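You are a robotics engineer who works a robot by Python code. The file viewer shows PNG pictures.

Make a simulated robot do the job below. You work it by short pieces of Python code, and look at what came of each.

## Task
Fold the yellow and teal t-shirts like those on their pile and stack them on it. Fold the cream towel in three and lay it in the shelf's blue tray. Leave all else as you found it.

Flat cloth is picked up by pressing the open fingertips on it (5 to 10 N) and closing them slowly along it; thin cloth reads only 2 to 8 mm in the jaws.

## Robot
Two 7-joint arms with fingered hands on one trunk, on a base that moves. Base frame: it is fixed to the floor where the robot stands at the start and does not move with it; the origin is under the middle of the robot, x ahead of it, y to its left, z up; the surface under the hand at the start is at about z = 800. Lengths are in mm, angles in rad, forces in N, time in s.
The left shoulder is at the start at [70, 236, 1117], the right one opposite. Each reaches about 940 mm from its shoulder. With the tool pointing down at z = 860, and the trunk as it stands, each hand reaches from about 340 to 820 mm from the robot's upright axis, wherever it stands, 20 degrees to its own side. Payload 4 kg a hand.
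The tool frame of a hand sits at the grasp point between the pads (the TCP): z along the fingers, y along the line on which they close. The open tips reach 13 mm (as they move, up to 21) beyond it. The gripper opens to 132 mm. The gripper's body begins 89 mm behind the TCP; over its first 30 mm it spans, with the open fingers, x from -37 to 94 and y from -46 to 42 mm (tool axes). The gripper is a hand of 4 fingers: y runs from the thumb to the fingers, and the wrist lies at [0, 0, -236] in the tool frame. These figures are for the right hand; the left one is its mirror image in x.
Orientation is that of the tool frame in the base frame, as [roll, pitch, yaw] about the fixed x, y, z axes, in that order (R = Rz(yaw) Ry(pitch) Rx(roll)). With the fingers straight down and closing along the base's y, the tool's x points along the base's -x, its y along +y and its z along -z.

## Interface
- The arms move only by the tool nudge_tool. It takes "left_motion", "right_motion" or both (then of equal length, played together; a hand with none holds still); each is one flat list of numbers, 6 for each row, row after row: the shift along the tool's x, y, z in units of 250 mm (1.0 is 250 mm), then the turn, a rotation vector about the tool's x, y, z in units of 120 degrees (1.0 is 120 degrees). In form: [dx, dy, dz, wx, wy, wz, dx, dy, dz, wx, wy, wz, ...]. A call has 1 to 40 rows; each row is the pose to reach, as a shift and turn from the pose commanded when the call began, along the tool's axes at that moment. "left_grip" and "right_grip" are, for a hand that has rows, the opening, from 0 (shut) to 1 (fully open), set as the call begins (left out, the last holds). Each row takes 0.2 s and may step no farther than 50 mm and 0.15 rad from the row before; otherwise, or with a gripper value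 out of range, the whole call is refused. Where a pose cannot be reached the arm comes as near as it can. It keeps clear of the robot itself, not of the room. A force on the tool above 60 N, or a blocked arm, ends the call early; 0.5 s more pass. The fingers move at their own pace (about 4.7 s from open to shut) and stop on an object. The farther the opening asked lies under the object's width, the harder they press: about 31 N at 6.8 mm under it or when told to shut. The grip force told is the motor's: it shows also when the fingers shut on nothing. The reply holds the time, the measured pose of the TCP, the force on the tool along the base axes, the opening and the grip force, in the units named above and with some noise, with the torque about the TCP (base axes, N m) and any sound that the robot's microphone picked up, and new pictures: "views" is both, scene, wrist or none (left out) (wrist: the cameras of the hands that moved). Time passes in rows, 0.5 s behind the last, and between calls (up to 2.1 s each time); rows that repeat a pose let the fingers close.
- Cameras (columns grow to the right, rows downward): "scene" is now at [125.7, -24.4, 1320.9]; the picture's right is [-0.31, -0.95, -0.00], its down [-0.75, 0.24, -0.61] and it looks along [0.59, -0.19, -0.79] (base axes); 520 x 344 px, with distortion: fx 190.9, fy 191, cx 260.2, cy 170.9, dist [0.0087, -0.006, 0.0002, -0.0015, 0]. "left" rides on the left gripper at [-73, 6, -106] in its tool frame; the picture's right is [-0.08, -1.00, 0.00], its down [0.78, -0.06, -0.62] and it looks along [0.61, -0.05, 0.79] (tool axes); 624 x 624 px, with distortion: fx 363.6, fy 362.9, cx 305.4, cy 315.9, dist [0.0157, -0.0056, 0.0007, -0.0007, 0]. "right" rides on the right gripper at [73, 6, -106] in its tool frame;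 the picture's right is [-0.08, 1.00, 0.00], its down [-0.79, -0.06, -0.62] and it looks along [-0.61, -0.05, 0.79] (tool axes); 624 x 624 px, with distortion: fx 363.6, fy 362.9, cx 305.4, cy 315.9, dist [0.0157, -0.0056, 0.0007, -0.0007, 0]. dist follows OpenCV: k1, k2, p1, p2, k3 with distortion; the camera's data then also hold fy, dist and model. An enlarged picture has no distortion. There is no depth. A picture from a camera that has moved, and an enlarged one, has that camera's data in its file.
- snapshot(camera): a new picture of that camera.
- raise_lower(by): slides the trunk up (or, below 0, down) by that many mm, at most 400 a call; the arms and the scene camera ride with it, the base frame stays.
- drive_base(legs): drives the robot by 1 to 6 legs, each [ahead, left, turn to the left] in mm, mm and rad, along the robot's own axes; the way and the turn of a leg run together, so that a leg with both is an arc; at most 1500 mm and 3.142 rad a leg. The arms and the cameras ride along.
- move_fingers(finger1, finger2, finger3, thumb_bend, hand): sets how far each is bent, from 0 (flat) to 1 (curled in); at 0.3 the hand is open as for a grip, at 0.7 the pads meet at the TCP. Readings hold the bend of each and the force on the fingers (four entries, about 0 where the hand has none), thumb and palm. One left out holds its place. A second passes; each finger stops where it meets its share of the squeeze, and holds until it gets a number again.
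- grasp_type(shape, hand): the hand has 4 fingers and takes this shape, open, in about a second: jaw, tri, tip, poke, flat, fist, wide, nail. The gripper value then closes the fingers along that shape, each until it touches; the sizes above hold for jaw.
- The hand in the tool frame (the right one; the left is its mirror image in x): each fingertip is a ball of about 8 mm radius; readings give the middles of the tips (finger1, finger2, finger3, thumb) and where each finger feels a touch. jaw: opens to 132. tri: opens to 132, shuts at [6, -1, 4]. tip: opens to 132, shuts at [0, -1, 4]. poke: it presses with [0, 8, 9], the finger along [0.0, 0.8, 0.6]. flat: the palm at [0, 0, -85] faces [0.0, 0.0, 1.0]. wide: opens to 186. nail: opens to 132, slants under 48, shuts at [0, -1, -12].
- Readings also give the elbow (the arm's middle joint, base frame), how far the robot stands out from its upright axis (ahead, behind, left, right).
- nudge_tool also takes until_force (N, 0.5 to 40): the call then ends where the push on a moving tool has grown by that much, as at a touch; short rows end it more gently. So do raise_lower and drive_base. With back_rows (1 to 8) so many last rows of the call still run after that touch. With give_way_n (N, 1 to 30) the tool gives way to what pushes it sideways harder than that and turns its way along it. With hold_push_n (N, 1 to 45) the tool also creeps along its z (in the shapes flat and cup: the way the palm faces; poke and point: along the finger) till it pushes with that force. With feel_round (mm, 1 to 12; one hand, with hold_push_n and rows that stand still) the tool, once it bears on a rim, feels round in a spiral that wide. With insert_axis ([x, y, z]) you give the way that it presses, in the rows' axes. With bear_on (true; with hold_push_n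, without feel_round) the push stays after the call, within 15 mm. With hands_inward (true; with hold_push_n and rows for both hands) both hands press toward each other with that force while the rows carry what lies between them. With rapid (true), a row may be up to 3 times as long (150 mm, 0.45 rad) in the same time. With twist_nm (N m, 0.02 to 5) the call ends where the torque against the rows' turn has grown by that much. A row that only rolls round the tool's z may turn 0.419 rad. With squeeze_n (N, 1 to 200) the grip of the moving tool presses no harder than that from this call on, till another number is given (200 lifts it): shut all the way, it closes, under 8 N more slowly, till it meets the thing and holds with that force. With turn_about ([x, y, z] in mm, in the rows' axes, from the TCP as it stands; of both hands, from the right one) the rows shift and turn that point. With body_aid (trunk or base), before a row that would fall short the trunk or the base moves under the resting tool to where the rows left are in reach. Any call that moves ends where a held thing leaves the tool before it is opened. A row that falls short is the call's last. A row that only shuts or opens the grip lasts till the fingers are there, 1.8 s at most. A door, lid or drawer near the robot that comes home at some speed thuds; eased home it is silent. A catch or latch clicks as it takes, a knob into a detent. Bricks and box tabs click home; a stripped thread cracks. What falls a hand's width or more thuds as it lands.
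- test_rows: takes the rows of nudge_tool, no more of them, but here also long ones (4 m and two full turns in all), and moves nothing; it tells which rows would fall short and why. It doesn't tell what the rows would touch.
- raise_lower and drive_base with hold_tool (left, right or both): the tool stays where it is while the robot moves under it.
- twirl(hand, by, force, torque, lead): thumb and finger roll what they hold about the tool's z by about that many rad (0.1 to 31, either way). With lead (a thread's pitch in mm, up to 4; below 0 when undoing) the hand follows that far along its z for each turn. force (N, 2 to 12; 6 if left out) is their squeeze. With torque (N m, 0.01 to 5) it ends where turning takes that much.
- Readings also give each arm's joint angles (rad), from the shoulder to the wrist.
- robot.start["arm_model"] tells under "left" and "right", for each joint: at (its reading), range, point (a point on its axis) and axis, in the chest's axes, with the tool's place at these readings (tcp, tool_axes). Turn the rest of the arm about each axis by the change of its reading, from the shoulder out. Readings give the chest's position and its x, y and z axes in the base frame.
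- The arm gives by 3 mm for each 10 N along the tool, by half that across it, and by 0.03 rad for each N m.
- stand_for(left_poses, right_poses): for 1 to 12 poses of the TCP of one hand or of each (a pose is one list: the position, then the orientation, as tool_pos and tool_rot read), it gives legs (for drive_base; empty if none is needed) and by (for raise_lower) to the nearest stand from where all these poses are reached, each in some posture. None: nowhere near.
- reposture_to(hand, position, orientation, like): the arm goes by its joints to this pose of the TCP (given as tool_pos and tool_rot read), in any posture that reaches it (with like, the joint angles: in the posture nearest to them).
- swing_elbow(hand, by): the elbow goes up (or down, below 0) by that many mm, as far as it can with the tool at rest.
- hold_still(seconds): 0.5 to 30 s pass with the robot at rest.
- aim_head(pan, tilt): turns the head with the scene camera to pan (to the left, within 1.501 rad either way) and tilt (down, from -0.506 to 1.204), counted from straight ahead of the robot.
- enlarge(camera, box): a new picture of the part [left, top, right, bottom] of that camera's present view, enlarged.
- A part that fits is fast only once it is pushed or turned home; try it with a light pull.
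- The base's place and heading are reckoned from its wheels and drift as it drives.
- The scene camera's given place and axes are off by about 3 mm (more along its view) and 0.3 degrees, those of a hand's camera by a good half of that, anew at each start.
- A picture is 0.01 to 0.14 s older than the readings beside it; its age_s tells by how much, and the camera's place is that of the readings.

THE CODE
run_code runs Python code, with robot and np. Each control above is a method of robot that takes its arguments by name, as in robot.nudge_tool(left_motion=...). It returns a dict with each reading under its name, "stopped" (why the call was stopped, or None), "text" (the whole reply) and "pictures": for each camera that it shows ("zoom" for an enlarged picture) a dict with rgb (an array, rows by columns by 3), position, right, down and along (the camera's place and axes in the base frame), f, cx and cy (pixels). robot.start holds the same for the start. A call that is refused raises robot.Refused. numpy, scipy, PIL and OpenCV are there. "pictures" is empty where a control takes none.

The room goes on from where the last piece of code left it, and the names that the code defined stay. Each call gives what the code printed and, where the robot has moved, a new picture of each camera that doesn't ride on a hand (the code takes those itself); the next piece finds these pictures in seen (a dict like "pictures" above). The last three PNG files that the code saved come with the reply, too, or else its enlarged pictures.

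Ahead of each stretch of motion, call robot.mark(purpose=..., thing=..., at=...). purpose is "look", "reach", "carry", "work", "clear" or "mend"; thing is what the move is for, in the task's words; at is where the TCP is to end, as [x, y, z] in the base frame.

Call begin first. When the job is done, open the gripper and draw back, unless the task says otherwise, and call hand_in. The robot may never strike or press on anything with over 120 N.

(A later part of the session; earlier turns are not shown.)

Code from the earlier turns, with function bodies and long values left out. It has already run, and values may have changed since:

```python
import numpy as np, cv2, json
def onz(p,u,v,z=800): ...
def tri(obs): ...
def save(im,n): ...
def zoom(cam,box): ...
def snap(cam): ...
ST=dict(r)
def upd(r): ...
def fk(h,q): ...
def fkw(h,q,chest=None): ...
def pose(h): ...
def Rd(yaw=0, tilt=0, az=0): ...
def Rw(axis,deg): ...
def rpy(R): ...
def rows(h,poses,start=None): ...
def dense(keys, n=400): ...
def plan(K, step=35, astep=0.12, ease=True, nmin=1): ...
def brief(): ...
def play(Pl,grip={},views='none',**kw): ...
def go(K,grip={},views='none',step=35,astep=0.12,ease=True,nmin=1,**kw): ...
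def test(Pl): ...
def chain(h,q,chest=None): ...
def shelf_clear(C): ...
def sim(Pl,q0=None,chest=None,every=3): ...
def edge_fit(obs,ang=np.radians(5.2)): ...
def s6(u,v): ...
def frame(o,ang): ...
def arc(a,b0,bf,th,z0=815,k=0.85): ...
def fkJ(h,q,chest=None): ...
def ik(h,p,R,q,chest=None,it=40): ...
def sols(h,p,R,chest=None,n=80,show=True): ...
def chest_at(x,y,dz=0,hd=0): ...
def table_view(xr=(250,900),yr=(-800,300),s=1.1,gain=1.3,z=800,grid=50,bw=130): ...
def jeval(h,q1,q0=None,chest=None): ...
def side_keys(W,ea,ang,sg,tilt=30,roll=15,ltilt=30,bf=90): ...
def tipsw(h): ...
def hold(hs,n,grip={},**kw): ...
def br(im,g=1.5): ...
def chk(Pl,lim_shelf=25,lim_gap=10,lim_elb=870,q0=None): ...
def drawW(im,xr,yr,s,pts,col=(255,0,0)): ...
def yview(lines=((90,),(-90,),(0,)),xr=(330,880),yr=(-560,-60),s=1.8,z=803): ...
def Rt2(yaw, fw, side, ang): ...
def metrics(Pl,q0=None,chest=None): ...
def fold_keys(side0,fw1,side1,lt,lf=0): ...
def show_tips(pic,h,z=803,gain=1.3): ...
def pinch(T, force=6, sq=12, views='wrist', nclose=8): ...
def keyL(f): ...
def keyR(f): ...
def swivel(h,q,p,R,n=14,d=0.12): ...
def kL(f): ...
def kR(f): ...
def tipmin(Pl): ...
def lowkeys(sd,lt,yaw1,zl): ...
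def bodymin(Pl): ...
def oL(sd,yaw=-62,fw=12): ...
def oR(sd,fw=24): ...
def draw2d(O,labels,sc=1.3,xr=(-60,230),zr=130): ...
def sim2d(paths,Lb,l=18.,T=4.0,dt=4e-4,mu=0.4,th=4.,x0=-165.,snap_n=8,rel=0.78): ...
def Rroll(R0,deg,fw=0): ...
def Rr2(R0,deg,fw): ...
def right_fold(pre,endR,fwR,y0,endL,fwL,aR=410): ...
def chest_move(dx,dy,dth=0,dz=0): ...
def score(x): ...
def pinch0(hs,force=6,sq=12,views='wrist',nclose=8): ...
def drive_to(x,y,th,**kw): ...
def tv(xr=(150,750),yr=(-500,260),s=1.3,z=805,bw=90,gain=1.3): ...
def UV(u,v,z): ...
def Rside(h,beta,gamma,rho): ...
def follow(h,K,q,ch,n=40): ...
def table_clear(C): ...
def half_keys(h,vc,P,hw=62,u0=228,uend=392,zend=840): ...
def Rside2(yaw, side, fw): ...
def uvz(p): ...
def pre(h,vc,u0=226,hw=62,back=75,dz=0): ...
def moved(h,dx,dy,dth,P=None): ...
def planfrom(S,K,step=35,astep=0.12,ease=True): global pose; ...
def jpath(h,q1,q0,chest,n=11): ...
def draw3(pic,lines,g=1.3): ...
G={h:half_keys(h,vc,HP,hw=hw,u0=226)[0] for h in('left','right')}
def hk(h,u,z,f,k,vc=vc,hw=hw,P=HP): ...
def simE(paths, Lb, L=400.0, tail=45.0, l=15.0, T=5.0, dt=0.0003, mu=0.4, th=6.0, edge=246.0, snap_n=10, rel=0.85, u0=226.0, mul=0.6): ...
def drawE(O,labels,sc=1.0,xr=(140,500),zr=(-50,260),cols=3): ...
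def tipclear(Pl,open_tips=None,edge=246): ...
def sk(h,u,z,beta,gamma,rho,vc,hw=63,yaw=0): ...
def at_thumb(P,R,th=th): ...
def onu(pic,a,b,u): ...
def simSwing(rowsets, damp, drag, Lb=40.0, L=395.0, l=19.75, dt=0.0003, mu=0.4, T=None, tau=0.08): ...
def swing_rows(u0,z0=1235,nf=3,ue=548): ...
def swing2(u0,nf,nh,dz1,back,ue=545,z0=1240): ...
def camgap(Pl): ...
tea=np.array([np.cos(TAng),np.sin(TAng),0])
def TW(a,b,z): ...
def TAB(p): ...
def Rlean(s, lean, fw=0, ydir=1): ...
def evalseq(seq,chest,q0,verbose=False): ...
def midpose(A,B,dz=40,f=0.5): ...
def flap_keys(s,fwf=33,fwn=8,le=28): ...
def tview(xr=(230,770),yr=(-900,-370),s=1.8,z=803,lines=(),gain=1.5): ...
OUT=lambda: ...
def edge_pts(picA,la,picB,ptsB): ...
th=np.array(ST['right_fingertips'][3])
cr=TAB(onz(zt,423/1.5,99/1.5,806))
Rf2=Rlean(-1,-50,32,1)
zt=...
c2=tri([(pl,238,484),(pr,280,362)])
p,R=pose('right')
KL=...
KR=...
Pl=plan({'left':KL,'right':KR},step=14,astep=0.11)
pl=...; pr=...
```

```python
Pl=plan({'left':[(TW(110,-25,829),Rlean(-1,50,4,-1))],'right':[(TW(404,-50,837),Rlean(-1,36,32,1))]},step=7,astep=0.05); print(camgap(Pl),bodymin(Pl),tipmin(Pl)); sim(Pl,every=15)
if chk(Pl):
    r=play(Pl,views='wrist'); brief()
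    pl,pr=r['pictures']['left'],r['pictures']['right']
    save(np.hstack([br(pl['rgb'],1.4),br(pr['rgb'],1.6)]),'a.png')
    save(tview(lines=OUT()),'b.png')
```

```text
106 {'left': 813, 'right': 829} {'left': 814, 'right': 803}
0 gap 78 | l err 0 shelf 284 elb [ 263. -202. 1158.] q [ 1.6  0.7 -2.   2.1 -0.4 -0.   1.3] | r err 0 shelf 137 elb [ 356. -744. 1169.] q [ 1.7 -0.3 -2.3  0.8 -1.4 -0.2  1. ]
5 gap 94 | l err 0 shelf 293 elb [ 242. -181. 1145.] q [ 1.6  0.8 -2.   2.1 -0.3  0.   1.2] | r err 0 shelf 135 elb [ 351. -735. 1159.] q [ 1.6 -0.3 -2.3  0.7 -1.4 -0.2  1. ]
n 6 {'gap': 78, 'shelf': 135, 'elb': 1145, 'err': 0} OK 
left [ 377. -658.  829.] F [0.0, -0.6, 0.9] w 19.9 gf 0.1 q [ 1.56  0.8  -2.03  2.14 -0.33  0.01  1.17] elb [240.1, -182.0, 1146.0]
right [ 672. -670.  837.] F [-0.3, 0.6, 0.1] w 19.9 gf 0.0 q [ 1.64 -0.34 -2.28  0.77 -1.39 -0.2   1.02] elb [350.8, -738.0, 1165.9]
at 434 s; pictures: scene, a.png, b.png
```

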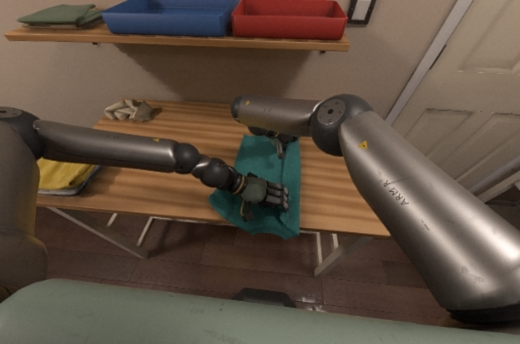

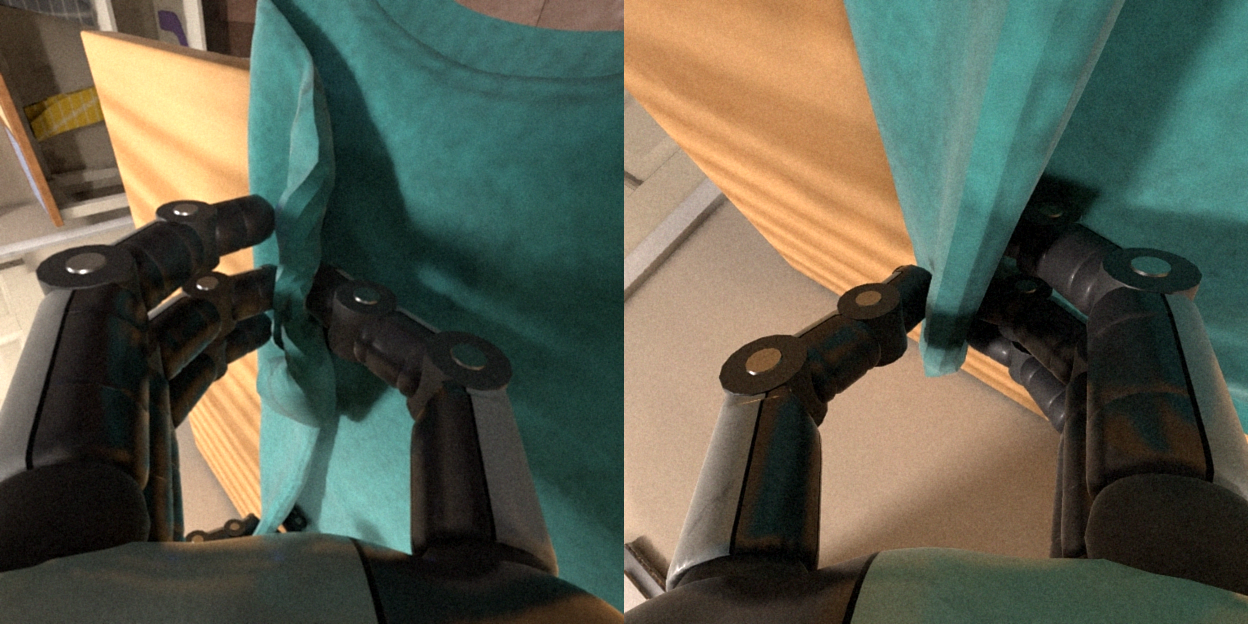

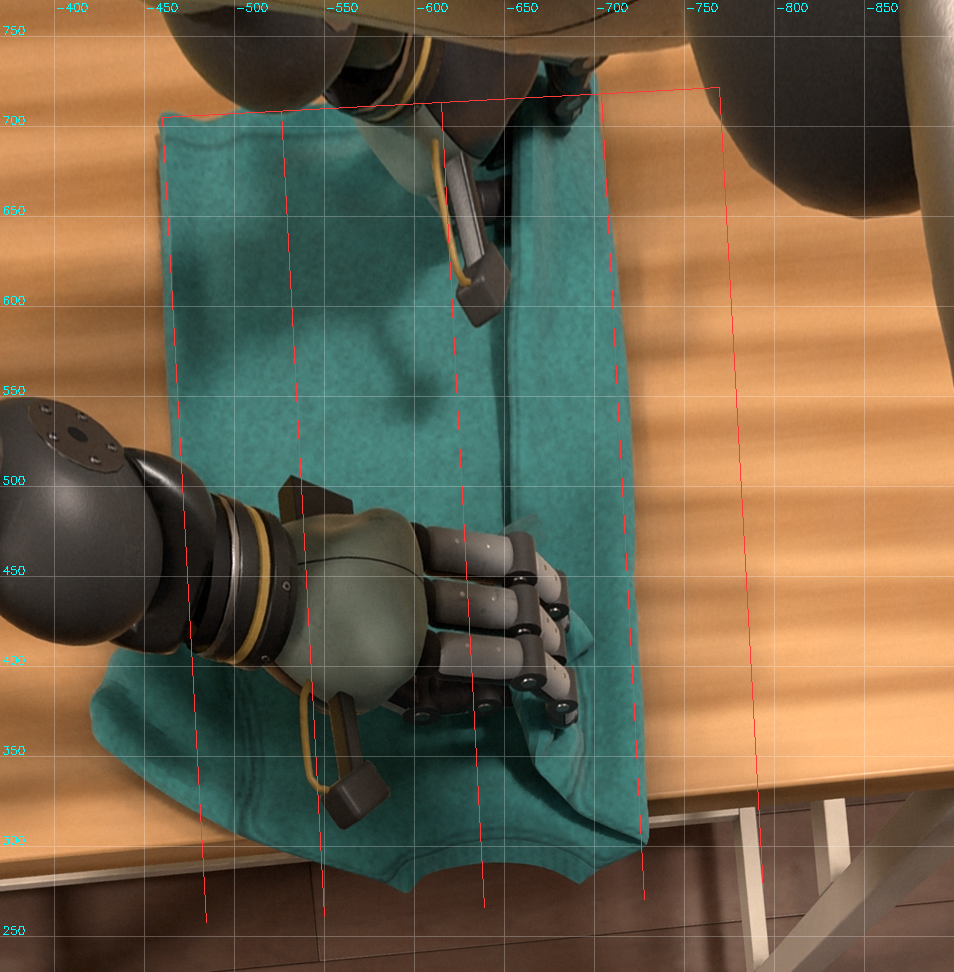

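```python
robot.mark(purpose='clear',thing='teal t-shirt: right side',at=TW(120,60,900).tolist())
upd(robot.move_fingers(finger1=0.61,finger2=0.61,finger3=0.61,thumb_bend=0.57,hand='right'))
upd(robot.move_fingers(finger1=0.46,finger2=0.46,finger3=0.46,thumb_bend=0.66,hand='left'))
KL=[(TW(110,-2,836),Rlean(-1,50,4,-1)),(TW(115,45,875),Rlean(-1,48,8,-1)),(TW(170,190,915),Rlean(1,-48,18,1))]
KR=[(TW(400,-33,843),Rlean(-1,33,32,1)),(TW(385,-22,880),Rlean(-1,18,30,1)),(TW(300,-45,935),Rlean(-1,0,20,1))]
Pl=plan({'left':KL,'right':KR},step=22,astep=0.11); print(camgap(Pl),bodymin(Pl),tipmin(Pl)); sim(Pl,every=4)
print(np.round(Rlean(-1,48,8,-1),2),np.round(Rlean(1,-48,18,1),2))
if chk(Pl):
    r=play(Pl,views='wrist'); brief()
    pl,pr=r['pictures']['left'],r['pictures']['right']
    save(np.hstack([br(pl['rgb'],1.4),br(pr['rgb'],1.4)]),'a.png')
    save(tview(lines=OUT()),'b.png')
```

```text
98 {'left': 814, 'right': 831} {'left': 808, 'right': 804}
0 gap 97 | l err 0 shelf 294 elb [ 236. -175. 1146.] q [ 1.6  0.8 -2.   2.1 -0.3  0.   1.2] | r err 0 shelf 133 elb [ 350. -733. 1161.] q [ 1.6 -0.3 -2.2  0.7 -1.4 -0.2  1. ]
4 gap 137 | l err 0 shelf 295 elb [ 178. -132. 1175.] q [ 1.7  1.  -2.   2.2 -0.4  0.1  1.2] | r err 0 shelf 114 elb [ 376. -809. 1221.] q [ 1.8 -0.1 -2.   1.1 -1.3 -0.2  1.2]
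8 gap 183 | l err 0 shelf 287 elb [ 111. -102. 1178.] q [ 1.8  1.2 -2.   2.2 -0.5  0.2  1.1] | r err 0 shelf 115 elb [ 383. -883. 1246.] q [ 1.8  0.1 -1.9  1.4 -1.4 -0.1  1.3]
12 gap 234 | l err 0 shelf 267 elb [  70.  -90. 1175.] q [ 1.8  1.4 -2.   2.2 -0.6  0.3  1. ] | r err 0 shelf 133 elb [ 379. -938. 1257.] q [ 1.9  0.3 -1.8  1.6 -1.4 -0.1  1.3]
13 gap 238 | l err 0 shelf 265 elb [  68.  -90. 1174.] q [ 1.8  1.4 -2.   2.1 -0.6  0.3  1. ] | r err 0 shelf 135 elb [ 378. -941. 1257.] q [ 1.9  0.3 -1.8  1.6 -1.4 -0.1  1.4]
[[ 0.98  0.04  0.18]
 [ 0.16 -0.67 -0.73]
 [ 0.09  0.74 -0.66]] [[ 0.94  0.04  0.35]
 [ 0.28 -0.67 -0.69]
 [ 0.21  0.74 -0.64]]
n 14 {'gap': 97, 'shelf': 110, 'elb': 1146, 'err': 0} OK 
left [ 426. -440.  915.] F [-0.1, -0.7, 0.8] w 52.6 gf 0.0 q [ 1.79  1.37 -1.98  2.15 -0.57  0.29  0.96] elb [64.9, -92.1, 1175.0]
right [ 567. -669.  935.] F [0.0, 0.3, 0.1] w 44.9 gf 0.1 q [ 1.97  0.27 -1.92  1.66 -1.24  0.01  1.41] elb [368.2, -939.1, 1290.1]
at 440 s; pictures: scene, a.png, b.png
```

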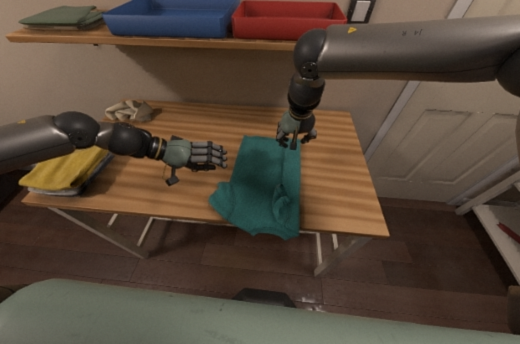

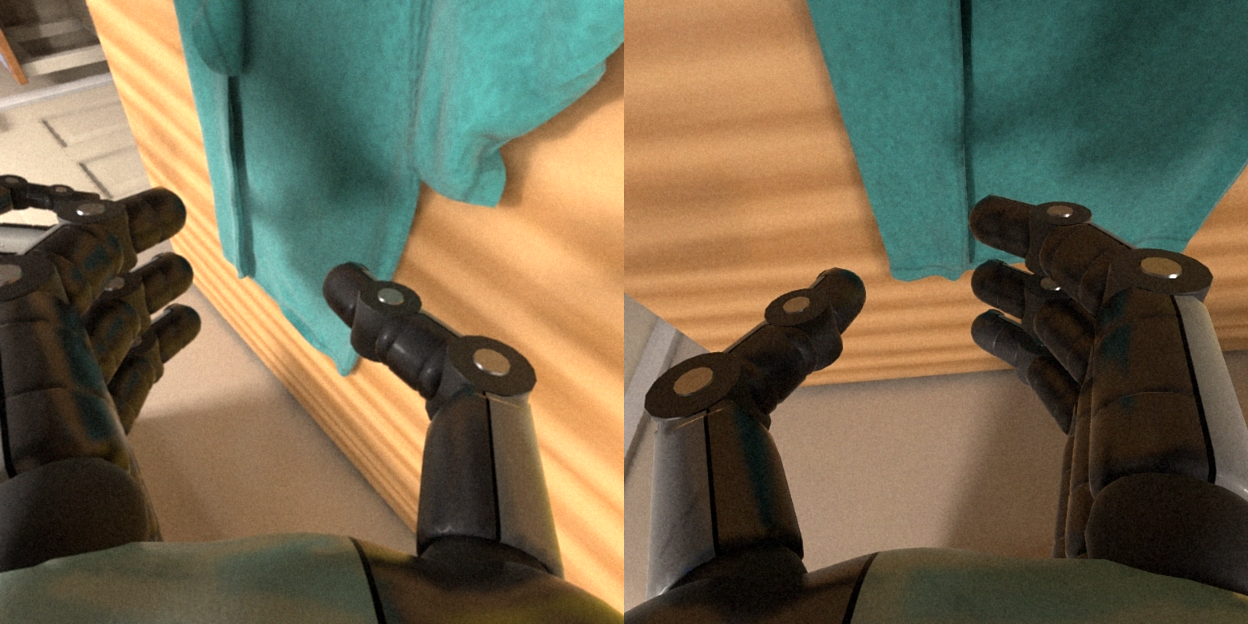

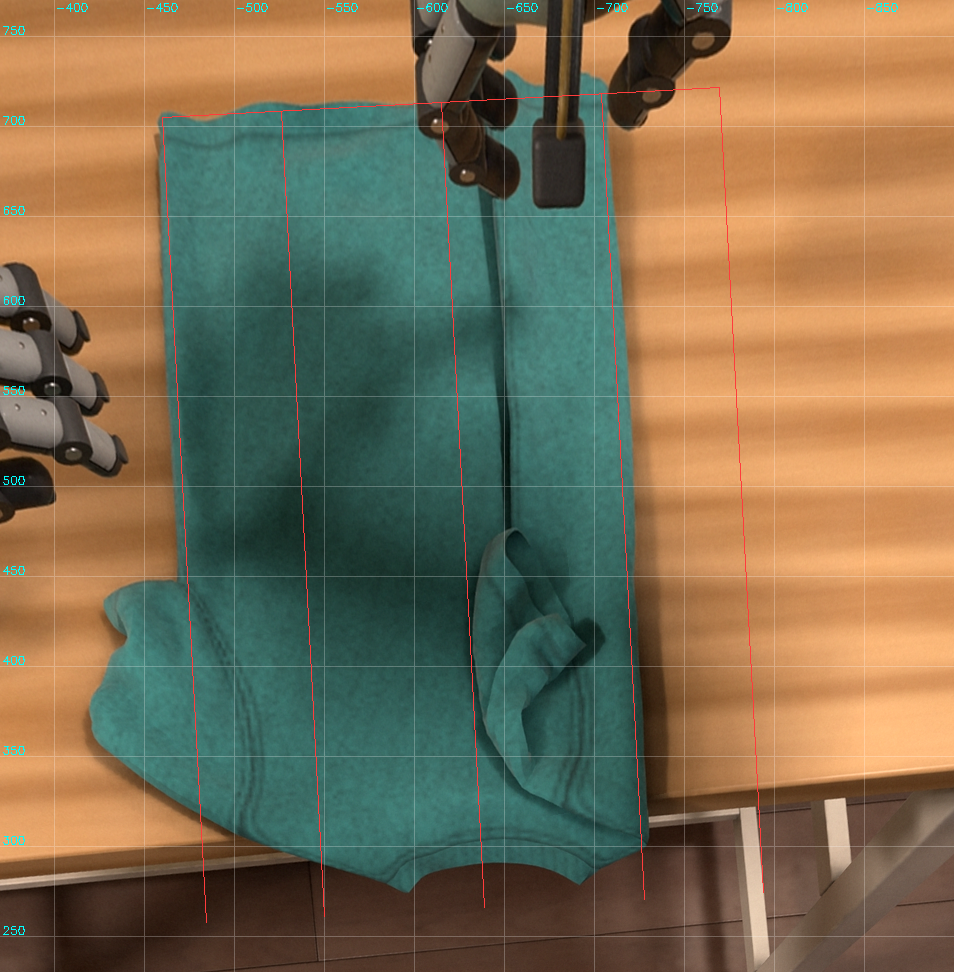

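```python
robot.mark(purpose='reach',thing='teal t-shirt: left sleeve',at=TW(135,188,817).tolist())
S={h:pose(h) for h in G}
tr=(TW(132,186,852),Rlean(1,3,5,-1)); tl=(TW(345,255,850),Rlean(1,-50,24,1))
Pl=plan({'left':[(TW(290,255,895),Rlean(1,-49,21,1)),tl],'right':[(TW(165,70,915),Rlean(1,2,10,-1)),tr]},step=26,astep=0.12); print(camgap(Pl),tipmin(Pl),bodymin(Pl)); sim(Pl,every=5)
if chk(Pl):
    r=play(Pl,views='wrist'); brief(); print([TAB(t) for t in tipsw('right')])
    pl,pr=r['pictures']['left'],r['pictures']['right']
    save(np.hstack([br(pl['rgb'],1.5),show_tips(pr,'right',810,1.5)]),'a.png')
```

```text
88 {'left': 828, 'right': 837} {'left': 829, 'right': 893}
0 gap 232 | l err 0 shelf 257 elb [  72.  -91. 1175.] q [ 1.8  1.4 -2.   2.1 -0.6  0.3  0.9] | r err 0 shelf 144 elb [ 369. -934. 1290.] q [ 2.   0.3 -1.9  1.7 -1.2  0.   1.4]
5 gap 199 | l err 0 shelf 195 elb [ 114. -103. 1177.] q [ 1.7  1.2 -2.   1.8 -0.5  0.5  0.9] | r err 0 shelf 217 elb [ 371. -885. 1288.] q [ 1.9  0.1 -1.8  1.8 -1.3  0.1  1.7]
10 gap 166 | l err 0 shelf 167 elb [ 164. -124. 1165.] q [ 1.6  1.1 -2.   1.5 -0.4  0.5  0.9] | r err 0 shelf 252 elb [ 364. -795. 1260.] q [ 1.9 -0.1 -1.8  1.6 -1.3  0.2  1.8]
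14 gap 143 | l err 0 shelf 177 elb [ 182. -135. 1151.] q [ 1.6  1.  -2.   1.4 -0.3  0.5  0.9] | r err 0 shelf 254 elb [ 348. -741. 1230.] q [ 1.8 -0.3 -1.8  1.4 -1.2  0.2  1.7]
n 15 {'gap': 143, 'shelf': 144, 'elb': 1151, 'err': 0} OK 
left [ 597. -366.  850.] F [-0.1, -0.6, 0.9] w 52.6 gf 0.2 q [ 1.58  1.02 -1.99  1.46 -0.3   0.52  0.86] elb [179.0, -135.9, 1155.0]
right [ 388. -445.  852.] F [0.0, 0.1, 0.1] w 44.9 gf 0.1 q [ 1.86 -0.31 -1.91  1.4  -1.15  0.24  1.78] elb [341.2, -741.0, 1249.1]
[array([110.2, 209.7, 845.7]), array([132.9, 210.9, 849. ]), array([156.2, 210.2, 851. ]), array([132.8, 154.8, 847.4])]
at 443 s; pictures: scene, a.png
```

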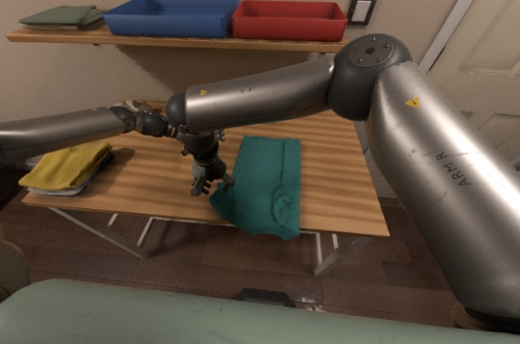

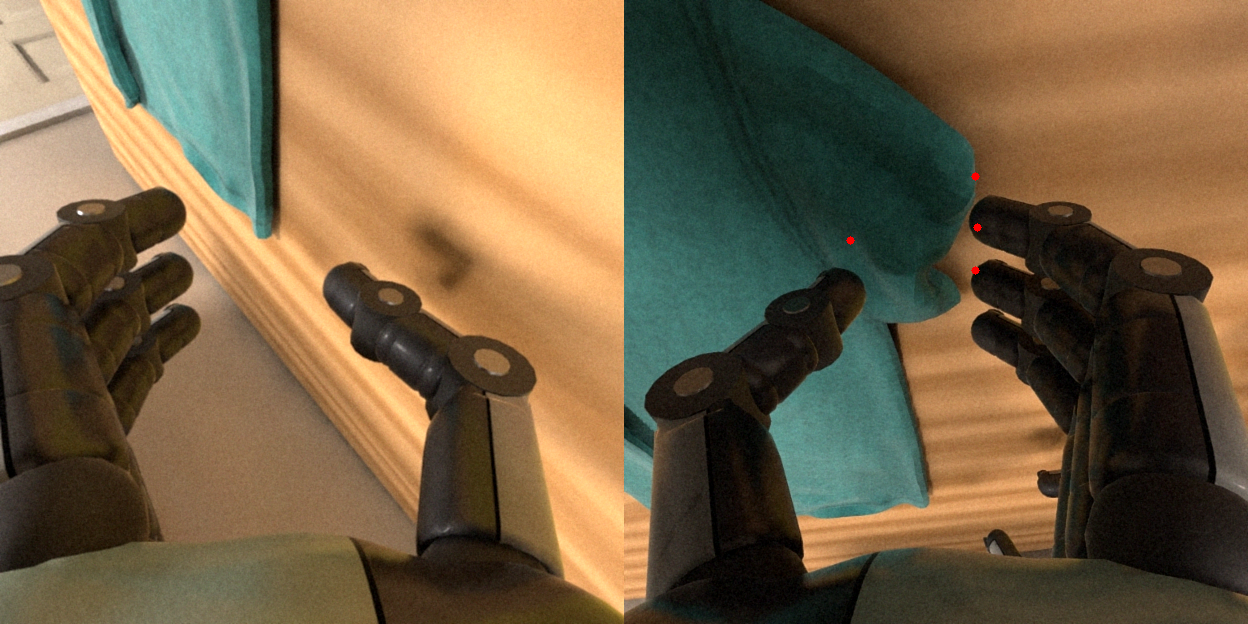

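```python
Rn=Rlean(1,4,4,-1)
Pl=plan({'right':[(TW(130,189,817),Rn)]},step=10,astep=0.06); print(tipmin(Pl)); sim(Pl,every=10)
if chk(Pl):
    r=play(Pl); brief()
    if not r['stopped']:
        upd(robot.move_fingers(finger1=0.64,finger2=0.78,finger3=0.64,thumb_bend=0.74,hand='right'))
        r=play({'right':[(TW(130,b_,z_),Rn) for b_,z_ in ((186,817),(184,817),(182,818),(182,818))]},views='wrist'); brief(); print(ST['right_fingertips'],ST['right_bend'])
        save(br(r['pictures']['right']['rgb'],1.8),'a.png')
        zt=zoom('scene',[180,160,270,240]); save(br(zt['rgb'],2.0),'b.png')
```

```text
{'right': 803}
0 gap 139 | r err 0 shelf 255 elb [ 343. -737. 1246.] q [ 1.9 -0.3 -1.9  1.4 -1.1  0.2  1.8]
5 gap 137 | r err 0 shelf 261 elb [ 347. -736. 1221.] q [ 1.8 -0.3 -1.9  1.4 -1.1  0.2  1.7]
n 6 {'gap': 137, 'shelf': 255, 'elb': 1221, 'err': 0} OK 
left [ 597. -366.  850.] F [0.0, -0.5, 0.9] w 52.6 gf 0.0 q [ 1.58  1.02 -1.99  1.46 -0.3   0.52  0.86] elb [179.0, -135.9, 1155.0]
right [ 386. -443.  816.] F [0.0, 0.1, 0.3] w 44.9 gf 0.0 q [ 1.79 -0.32 -1.95  1.37 -1.11  0.2   1.77] elb [345.1, -738.0, 1225.0]
left [ 597. -365.  850.] F [0.0, -0.6, 0.9] w 52.6 gf 0.0 q [ 1.58  1.02 -1.99  1.46 -0.3   0.52  0.86] elb [179.0, -135.9, 1155.0]
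right [ 386. -450.  818.] F [-0.2, 0.2, 0.3] w 21.4 gf 0.1 q [ 1.79 -0.3  -1.94  1.39 -1.12  0.2   1.76] elb [347.9, -744.2, 1226.1]
[[22.1, 17.4, 5.7], [0.6, 8.0, 0.2], [-23.1, 17.9, 4.5], [-0.1, -11.2, 3.7]] [0.64, 0.72, 0.64, 0.69]
at 448 s; pictures: scene, a.png, b.png
```

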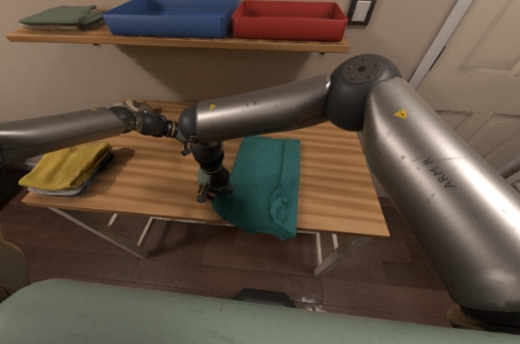

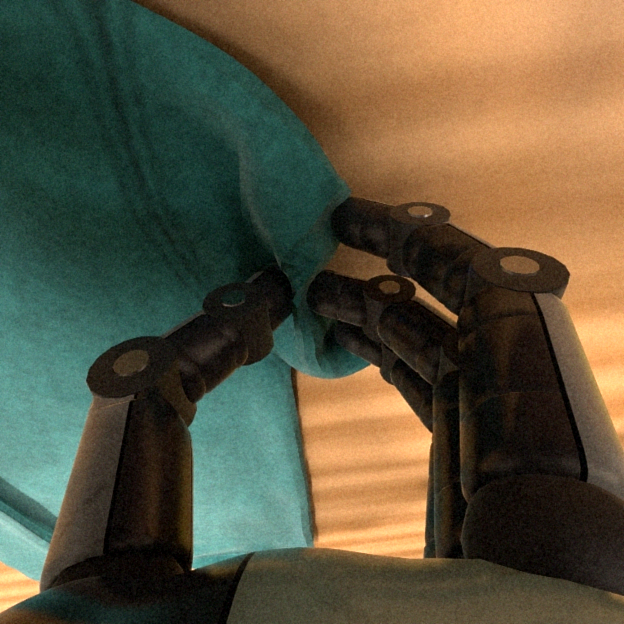

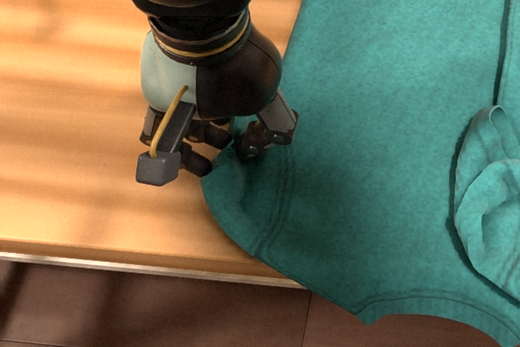

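```python
robot.mark(purpose='work',thing='teal t-shirt: fold the left side in',at=TW(130,10,832).tolist())
Rf=Rlean(1,-50,20,1); th=np.array(ST['left_fingertips'][3])
Pl=plan({'right':[(TW(130,166,850),Rlean(1,6,4,-1)),(TW(130,134,878),Rlean(1,10,4,-1)),(TW(130,100,888),Rlean(1,18,4,-1))],
         'left':[at_thumb(TW(335,250,830),Rf,th),at_thumb(TW(318,222,818),Rf,th),at_thumb(TW(300,195,810),Rf,th)]},step=14,astep=0.08); print(camgap(Pl),tipmin(Pl),bodymin(Pl))
if chk(Pl):
    r=play(Pl,views='wrist'); brief(); print([TAB(t) for t in tipsw('left')])
    pl,pr=r['pictures']['left'],r['pictures']['right']
    save(np.hstack([br(pl['rgb'],1.6),br(pr['rgb'],1.5)]),'a.png')
    zt=zoom('scene',[185,125,305,245]); save(cv2.resize(br(zt['rgb'],1.8),None,fx=2,fy=2,interpolation=cv2.INTER_CUBIC),'b.png')
```

```text
84 {'right': 810, 'left': 802} {'right': 864, 'left': 804}
n 11 {'gap': 143, 'shelf': 174, 'elb': 1144, 'err': 0} OK 
left [ 555. -438.  825.] F [0.0, -0.6, 0.8] w 52.6 gf 0.1 q [ 1.55  1.01 -2.02  1.64 -0.27  0.39  0.91] elb [181.1, -137.9, 1148.0]
right [ 390. -532.  888.] F [0.1, 0.1, 0.2] w 21.4 gf 0.0 q [ 1.83  0.19 -1.8   1.89 -1.02  0.06  1.78] elb [383.1, -908.1, 1250.0]
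[array([279.6, 145.5, 853.6]), array([301.4, 150.9, 859.6]), array([322.9, 157.6, 863.5]), array([300. , 194.3, 810.9])]
at 450 s; pictures: scene, a.png, b.png
```

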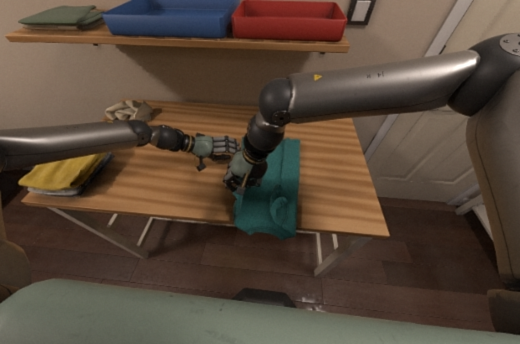

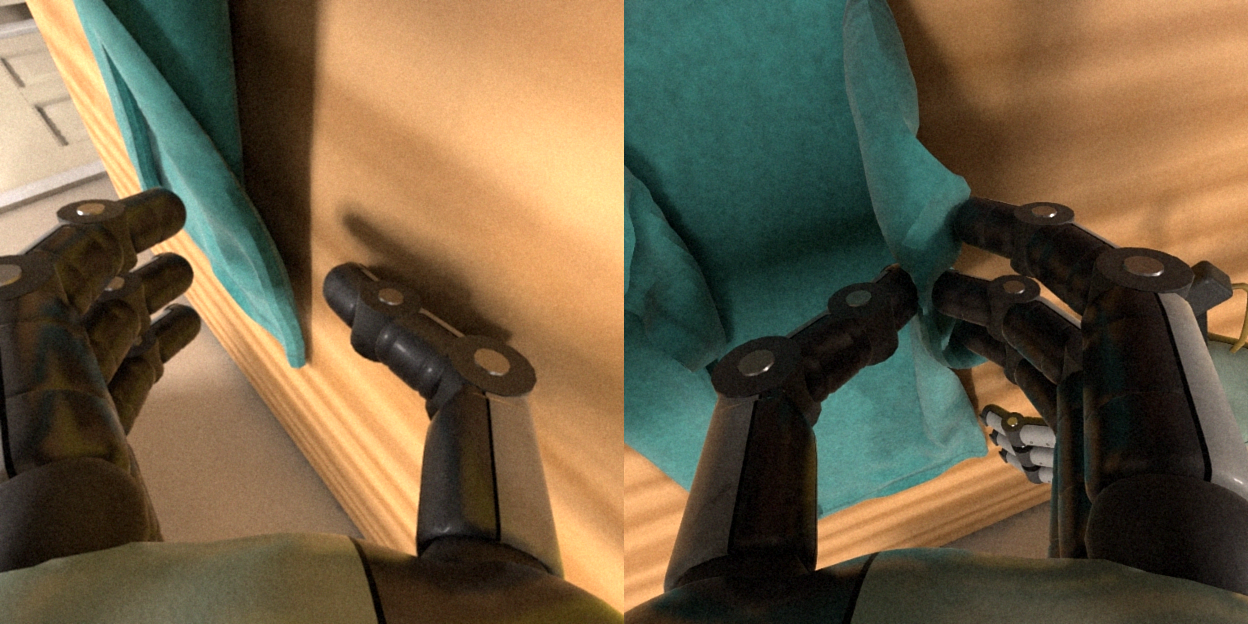

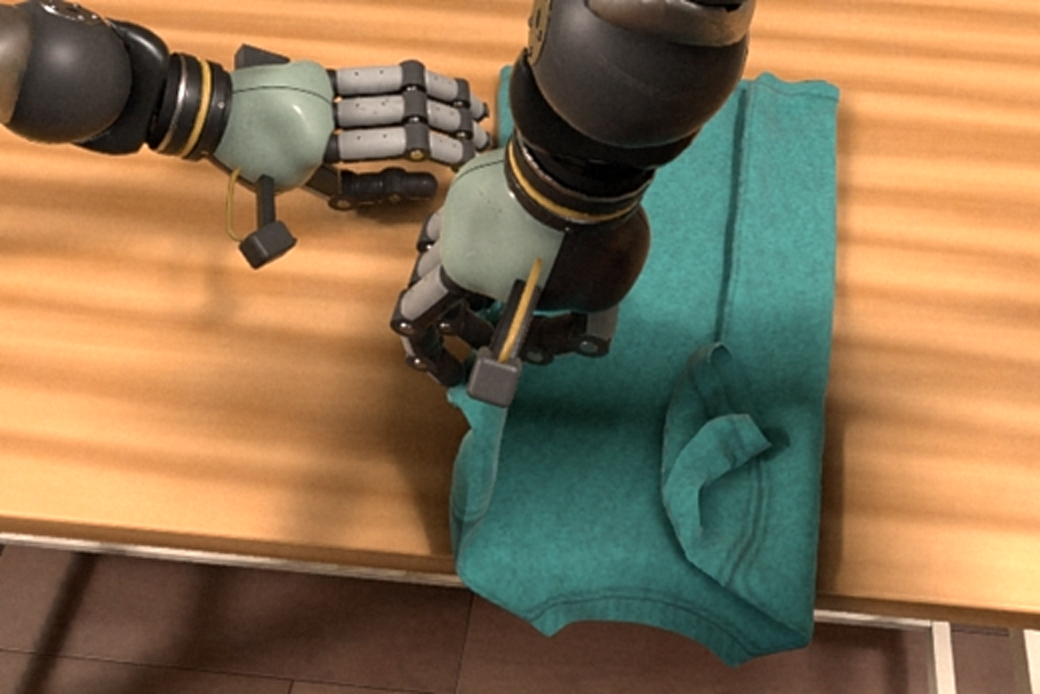

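```python
for X in edge_pts(pr,[(362,440),(345,385)],pl,[(303,360),(296,310),(280,262),(255,205),(225,155),(180,98),(130,38)]): print(TAB(X))
print('corner',TAB(tri([(pl,298,366),(pr,363,452),(zt,505/2,66/2)])[0]))
print('right crease',[TAB(onz(zt,a/2,b/2,804)) for a,b in [(838,95),(834,250),(826,390),(820,500),(813,600)]])
print('collar',[TAB(onz(zt,a/2,b/2,785)) for a,b in [(549,636),(737,667)]])
```

```text
[414.4 169.  803.2]
[362.7 159.2 805.2]
[325.1 151.4 811.2]
[292.6 144.3 818.7]
[271.2 139.2 826.2]
[252.4 134.2 835.6]
[237.7 130.3 843.6]
corner [436.4 164.4 804.4]
right crease [array([440.3, -91.8, 804. ]), array([290.3, -90.8, 804. ]), array([180.6, -87.4, 804. ]), array([107.6, -85.3, 804. ]), array([ 49.2, -82.9, 804. ])]
collar [array([ 17.5,  53.7, 785. ]), array([ 15.1, -46.8, 785. ])]
at 450 s; pictures: none, as the robot has not moved
```

```python
Pl=plan({'left':[at_thumb(TW(290,158,807),Rf,th),at_thumb(TW(290,122,806.5),Rf,th),at_thumb(TW(345,130,806.5),Rlean(1,-50,26,1),th),at_thumb(TW(408,143,806.5),Rlean(1,-50,32,1),th)]},step=14,astep=0.07)
Pq={'right':[pose('right')]*len(Pl['left']),'left':Pl['left']}; print(camgap(Pq),bodymin(Pl),tipmin(Pl))
if chk(Pl) and camgap(Pq)>25:
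    r=play(Pl,views='wrist'); brief(); print([TAB(t) for t in tipsw('left')])
    pl,pr=r['pictures']['left'],snap('right')
    save(np.hstack([br(pl['rgb'],1.6),br(pr['rgb'],1.5)]),'a.png')
```

```text
31 {'left': 797} {'left': 798}
n 16 {'gap': 107, 'shelf': 189, 'elb': 1119, 'err': 0} OK 
left [ 665. -484.  821.] F [0.1, -1.7, 3.4] w 54.2 gf 1.2 q [ 1.45  0.76 -1.95  1.4  -0.13  0.22  0.99] elb [248.1, -192.7, 1123.0]
right [ 390. -532.  888.] F [0.0, 0.0, 0.2] w 21.4 gf 0.1 q [ 1.83  0.19 -1.8   1.89 -1.03  0.06  1.78] elb [383.1, -907.0, 1249.9]
[array([389.2,  90.4, 847.3]), array([409. ,  98.8, 856. ]), array([428.6, 108.5, 862.6]), array([407.4, 143. , 806.6])]
at 454 s; pictures: scene, a.png
```

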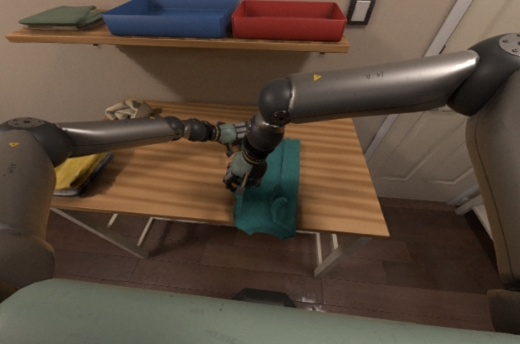

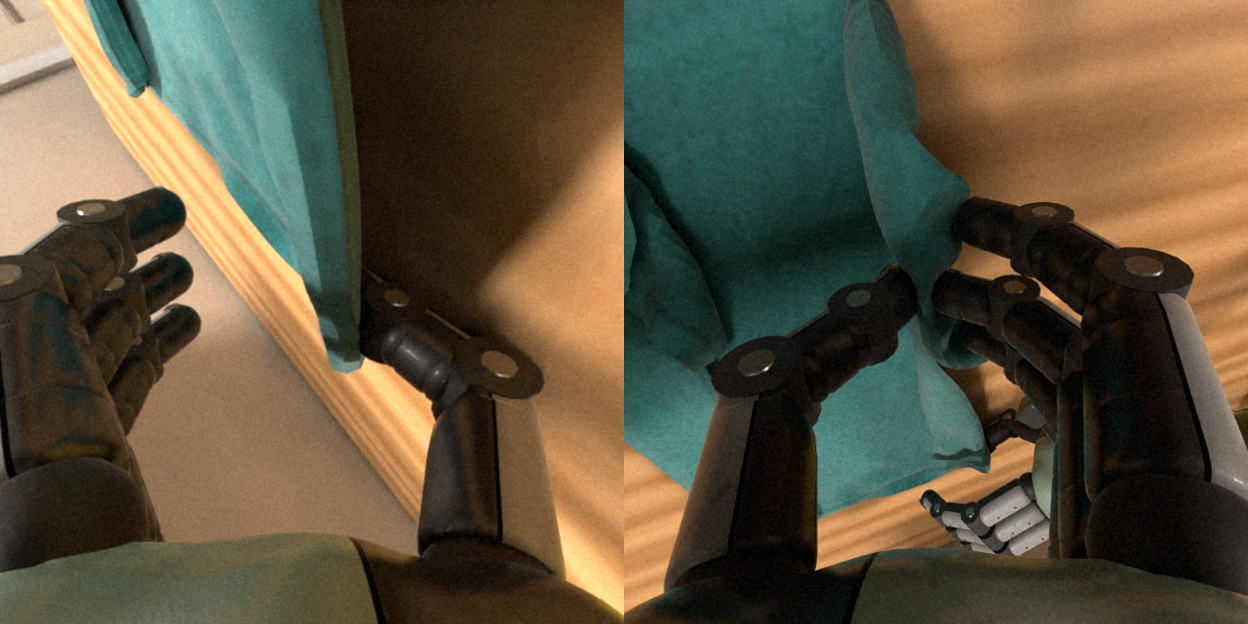

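```python
import inspect
brief()
for h in ('left','right'):
    print(h,[TAB(t) for t in tipsw(h)], ST.get(h+'_finger_bends',None))
print([k for k in ST.keys()])
save(tview(lines=OUT()),'a.png')
save(br(snap('left')['rgb'],1.3),'b.png')
save(br(zoom('scene',[120,40,400,226])['rgb'],1.4),'c.png')
```

```text
left [ 665. -484.  821.] F [0.1, -1.7, 3.4] w 54.2 gf 1.2 q [ 1.45  0.76 -1.95  1.4  -0.13  0.22  0.99] elb [248.1, -192.7, 1123.0]
right [ 390. -532.  888.] F [0.0, 0.0, 0.2] w 21.4 gf 0.1 q [ 1.83  0.19 -1.8   1.89 -1.03  0.06  1.78] elb [383.1, -907.0, 1249.9]
left [array([389.2,  90.4, 847.3]), array([409. ,  98.8, 856. ]), array([428.6, 108.5, 862.6]), array([407.4, 143. , 806.6])] None
right [array([108.2, 118.6, 886.4]), array([129.3, 107.5, 890.1]), array([153.2, 117.8, 890.6]), array([129.7,  90.9, 882.8])] None
['stopped', 'text', 't', 'left_tool_pos', 'left_tool_rot', 'left_wrist_force', 'left_wrist_torque', 'left_gripper_width', 'left_finger_force', 'left_shape', 'left_bend', 'left_finger forces', 'left_fingertips', 'left_joint angles', 'left_elbow', 'right_tool_pos', 'right_tool_rot', 'right_wrist_force', 'right_wrist_torque', 'right_gripper_width', 'right_finger_force', 'right_shape', 'right_bend', 'right_finger forces', 'right_fingertips', 'right_joint angles', 'right_elbow', 'trunk travel left (down, up)', 'robot x, y, heading', 'stands out', 'chest position', 'chest axes', 'head pan, tilt', 'pictures', "left joints allow a turn about the tool's z of", "right joints allow a turn about the tool's z of", 'left_mean force', 'right_mean force', 'right_touch', 'cut short', 'left_touch', 'stops so far', 'stopped in row 6 (left hand)', 'right_still pressing with', 'stopped in row 4 (left hand)']
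at 454 s; pictures: a.png, b.png, c.png
```

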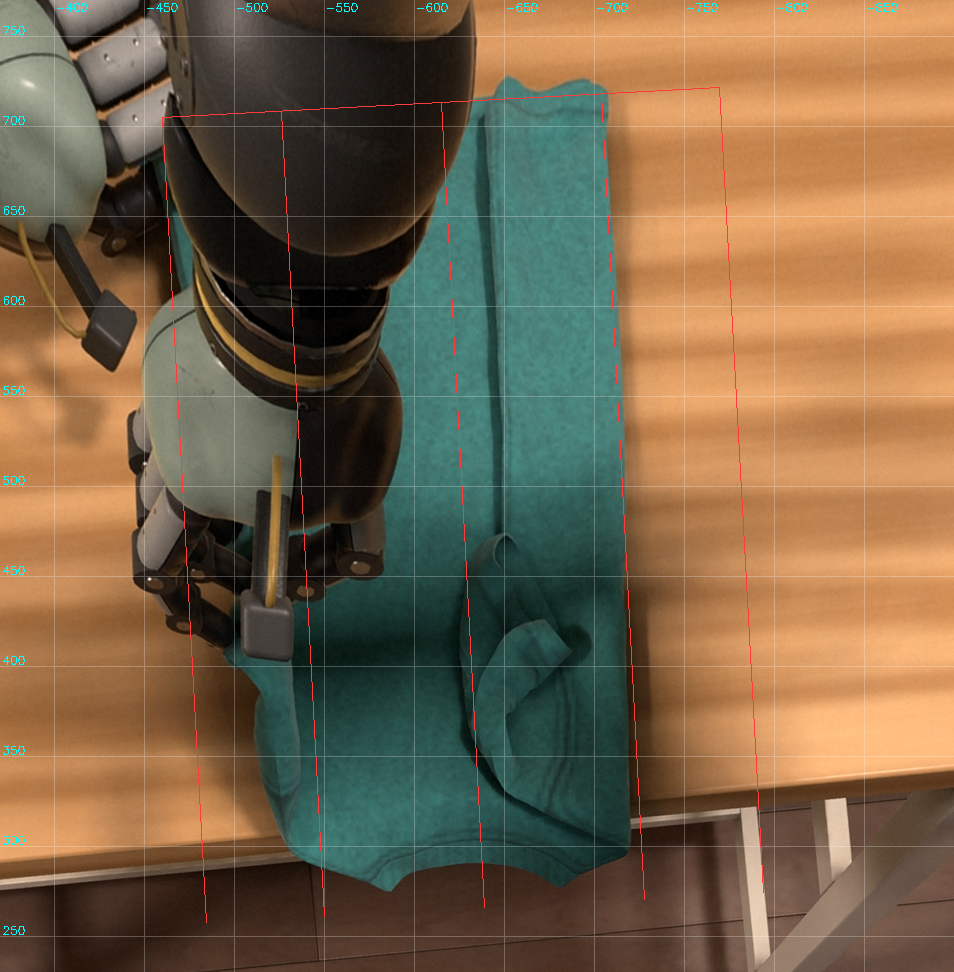

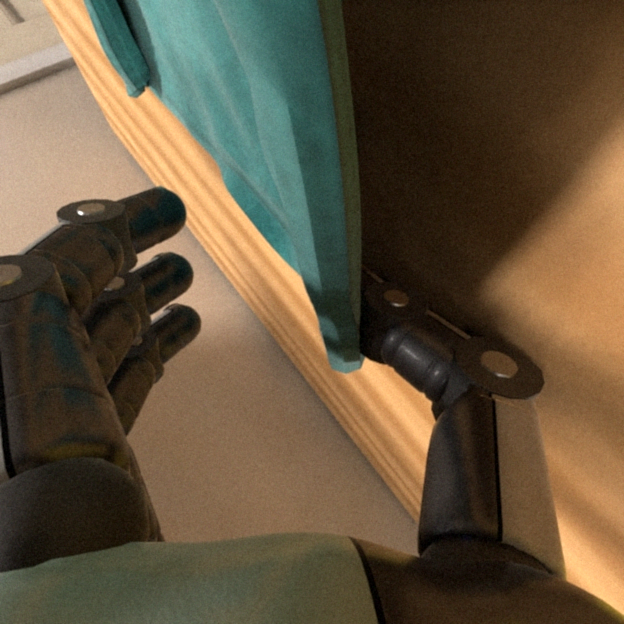

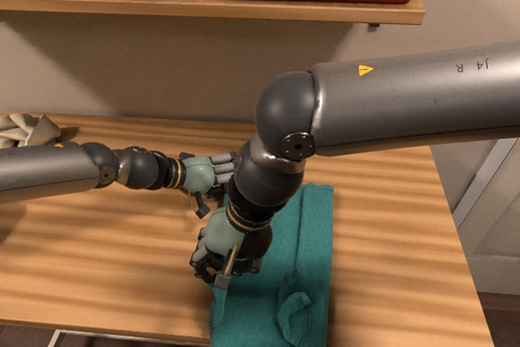

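```python
robot.mark(purpose='work',thing='teal t-shirt, left side',at=[665,-484,821])
r=upd(robot.move_fingers(finger1=.63,finger2=.78,finger3=.63,thumb_bend=.74,hand='left')); print(r['stopped'],r['left_bend'])
r=upd(robot.hold_still(seconds=2.0)); print(r['stopped'],r['left_bend'],r['left_finger forces'])
brief(); print([TAB(t) for t in tipsw('left')])
save(br(snap('left')['rgb'],1.3),'b.png')
```

```text
None [0.63, 0.71, 0.63, 0.68]
None [0.63, 0.73, 0.63, 0.67] [0.0, 0.1, 0.0, 0.0, 0.0, 0.0]
left [ 664. -484.  820.] F [-0.1, -0.8, 0.7] w 25.0 gf 0.1 q [ 1.45  0.76 -1.95  1.4  -0.13  0.22  0.99] elb [246.9, -193.1, 1123.1]
right [ 390. -532.  888.] F [0.1, 0.1, 0.2] w 21.4 gf 0.1 q [ 1.83  0.19 -1.8   1.89 -1.03  0.06  1.78] elb [383.1, -907.0, 1249.9]
[array([389. , 107.6, 824.5]), array([405.7, 131. , 825. ]), array([428.1, 126.5, 840.8]), array([407.4, 140.2, 808.3])]
at 458 s; pictures: scene, b.png
```

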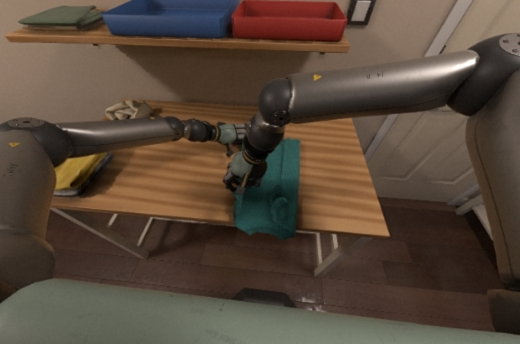

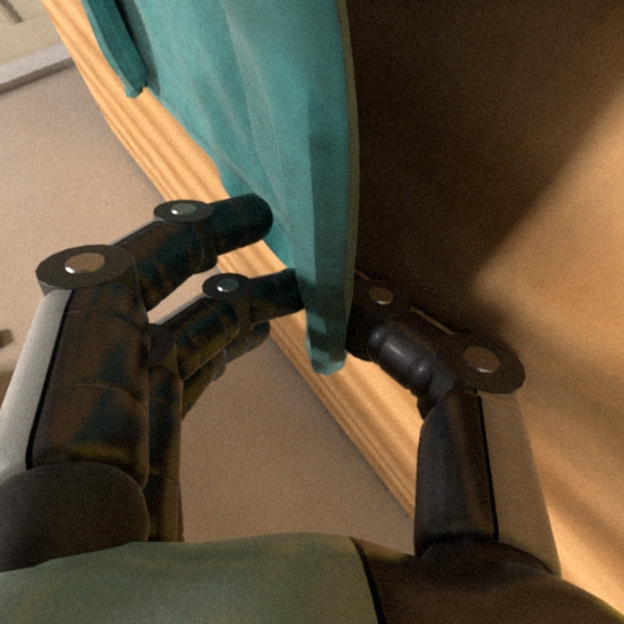

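```python
far=[(121,842,-32),(102,851,-8),(80,847,16),(65,839,33),(53,837,36)]
near=[(92,887,22),(68,879,31),(44,862,40),(28,845,47),(17,834,50)]
K={'left':[(TW(406+i,b,z),Rlean(1,l,32,1)) for i,(b,z,l) in enumerate(far)],
   'right':[(TW(130,b,z),Rlean(1,l,4,-1)) for (b,z,l) in near]}
Pl=plan(K,step=18,astep=0.11)
ok=chk(Pl)
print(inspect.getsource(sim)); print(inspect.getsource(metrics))
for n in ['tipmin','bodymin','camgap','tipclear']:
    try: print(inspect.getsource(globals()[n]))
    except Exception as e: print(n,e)
```

```text
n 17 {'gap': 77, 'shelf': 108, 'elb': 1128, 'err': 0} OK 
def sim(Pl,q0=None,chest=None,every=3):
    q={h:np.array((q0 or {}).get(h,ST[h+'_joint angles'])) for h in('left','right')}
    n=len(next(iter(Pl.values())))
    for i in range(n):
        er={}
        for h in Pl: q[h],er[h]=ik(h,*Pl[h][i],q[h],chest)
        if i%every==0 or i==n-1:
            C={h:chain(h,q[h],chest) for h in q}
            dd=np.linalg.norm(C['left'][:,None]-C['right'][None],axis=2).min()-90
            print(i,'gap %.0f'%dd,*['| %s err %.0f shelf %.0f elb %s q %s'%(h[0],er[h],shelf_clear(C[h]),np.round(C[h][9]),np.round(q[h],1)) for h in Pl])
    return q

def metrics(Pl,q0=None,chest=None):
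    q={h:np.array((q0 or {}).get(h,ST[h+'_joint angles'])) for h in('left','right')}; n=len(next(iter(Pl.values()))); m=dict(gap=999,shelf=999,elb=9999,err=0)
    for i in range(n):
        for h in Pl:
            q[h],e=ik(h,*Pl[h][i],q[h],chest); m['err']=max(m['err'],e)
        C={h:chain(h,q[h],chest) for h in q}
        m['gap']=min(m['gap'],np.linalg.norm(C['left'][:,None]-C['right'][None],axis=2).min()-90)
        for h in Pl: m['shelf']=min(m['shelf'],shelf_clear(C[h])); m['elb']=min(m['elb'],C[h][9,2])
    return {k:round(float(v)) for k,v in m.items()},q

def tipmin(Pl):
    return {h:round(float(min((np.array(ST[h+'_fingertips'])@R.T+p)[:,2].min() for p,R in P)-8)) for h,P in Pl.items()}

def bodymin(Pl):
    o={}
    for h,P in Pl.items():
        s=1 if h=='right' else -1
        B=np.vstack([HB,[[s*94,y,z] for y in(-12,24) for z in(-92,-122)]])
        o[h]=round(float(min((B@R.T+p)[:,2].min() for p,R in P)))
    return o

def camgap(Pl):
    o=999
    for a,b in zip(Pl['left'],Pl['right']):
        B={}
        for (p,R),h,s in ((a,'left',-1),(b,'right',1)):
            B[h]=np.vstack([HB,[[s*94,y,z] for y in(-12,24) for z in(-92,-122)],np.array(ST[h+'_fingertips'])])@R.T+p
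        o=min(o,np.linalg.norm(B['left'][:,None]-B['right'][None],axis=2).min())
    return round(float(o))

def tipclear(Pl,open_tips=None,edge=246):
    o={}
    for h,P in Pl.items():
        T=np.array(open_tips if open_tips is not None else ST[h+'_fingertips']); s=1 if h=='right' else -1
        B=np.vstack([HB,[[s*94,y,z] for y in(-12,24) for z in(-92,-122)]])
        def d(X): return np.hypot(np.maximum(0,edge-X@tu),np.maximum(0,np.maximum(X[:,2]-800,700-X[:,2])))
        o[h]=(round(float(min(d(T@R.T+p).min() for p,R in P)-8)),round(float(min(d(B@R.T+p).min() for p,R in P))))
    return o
at 461 s; pictures: scene
```

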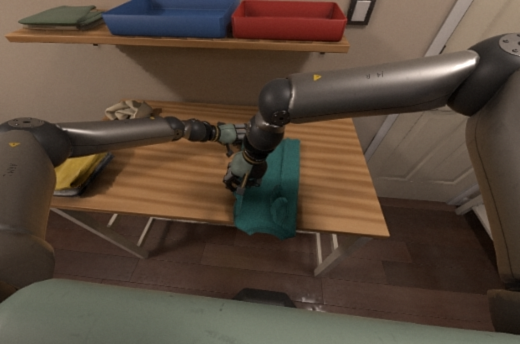

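```python
print(tipmin(Pl),bodymin(Pl),camgap(Pl))
if ok and min(tipmin(Pl).values())>=799 and camgap(Pl)>30:
    robot.mark(purpose='work',thing='teal t-shirt, left side',at=[float(x) for x in K['left'][-1][0]])
    r=play(Pl); brief()
    for h in ('left','right'): print(h,[TAB(t) for t in tipsw(h)], ST[h+'_bend'])
    save(tview(lines=OUT()),'a.png'); save(br(snap('left')['rgb'],1.3),'b.png'); save(br(snap('right')['rgb'],1.3),'c.png')
```

```text
{'left': 803, 'right': 817} {'left': 804, 'right': 818} 85
left [ 674. -564.  838.] F [0.0, -0.6, 0.6] w 25.4 gf 0.0 q [ 1.62 -0.33 -2.23  0.75 -1.35 -0.28  0.94] elb [332.0, -540.0, 1163.0]
right [ 396. -615.  834.] F [0.2, 0.1, 0.8] w 21.1 gf 0.1 q [ 1.46  0.83 -1.9   2.11 -0.39 -0.04  1.18] elb [319.8, -1114.0, 1130.0]
left [array([394.8,  47.8, 811.6]), array([410.5,  49.8, 836.2]), array([433.1,  31.9, 832.2]), array([412.8,  66.1, 843.3])] [0.63, 0.73, 0.63, 0.67]
right [array([109.2,  33.9, 842.5]), array([130.3,  22.6, 839.9]), array([154.2,  31. , 846. ]), array([130.9,  12.4, 824.8])] [0.64, 0.71, 0.64, 0.69]
at 466 s; pictures: scene, a.png, b.png, c.png
```

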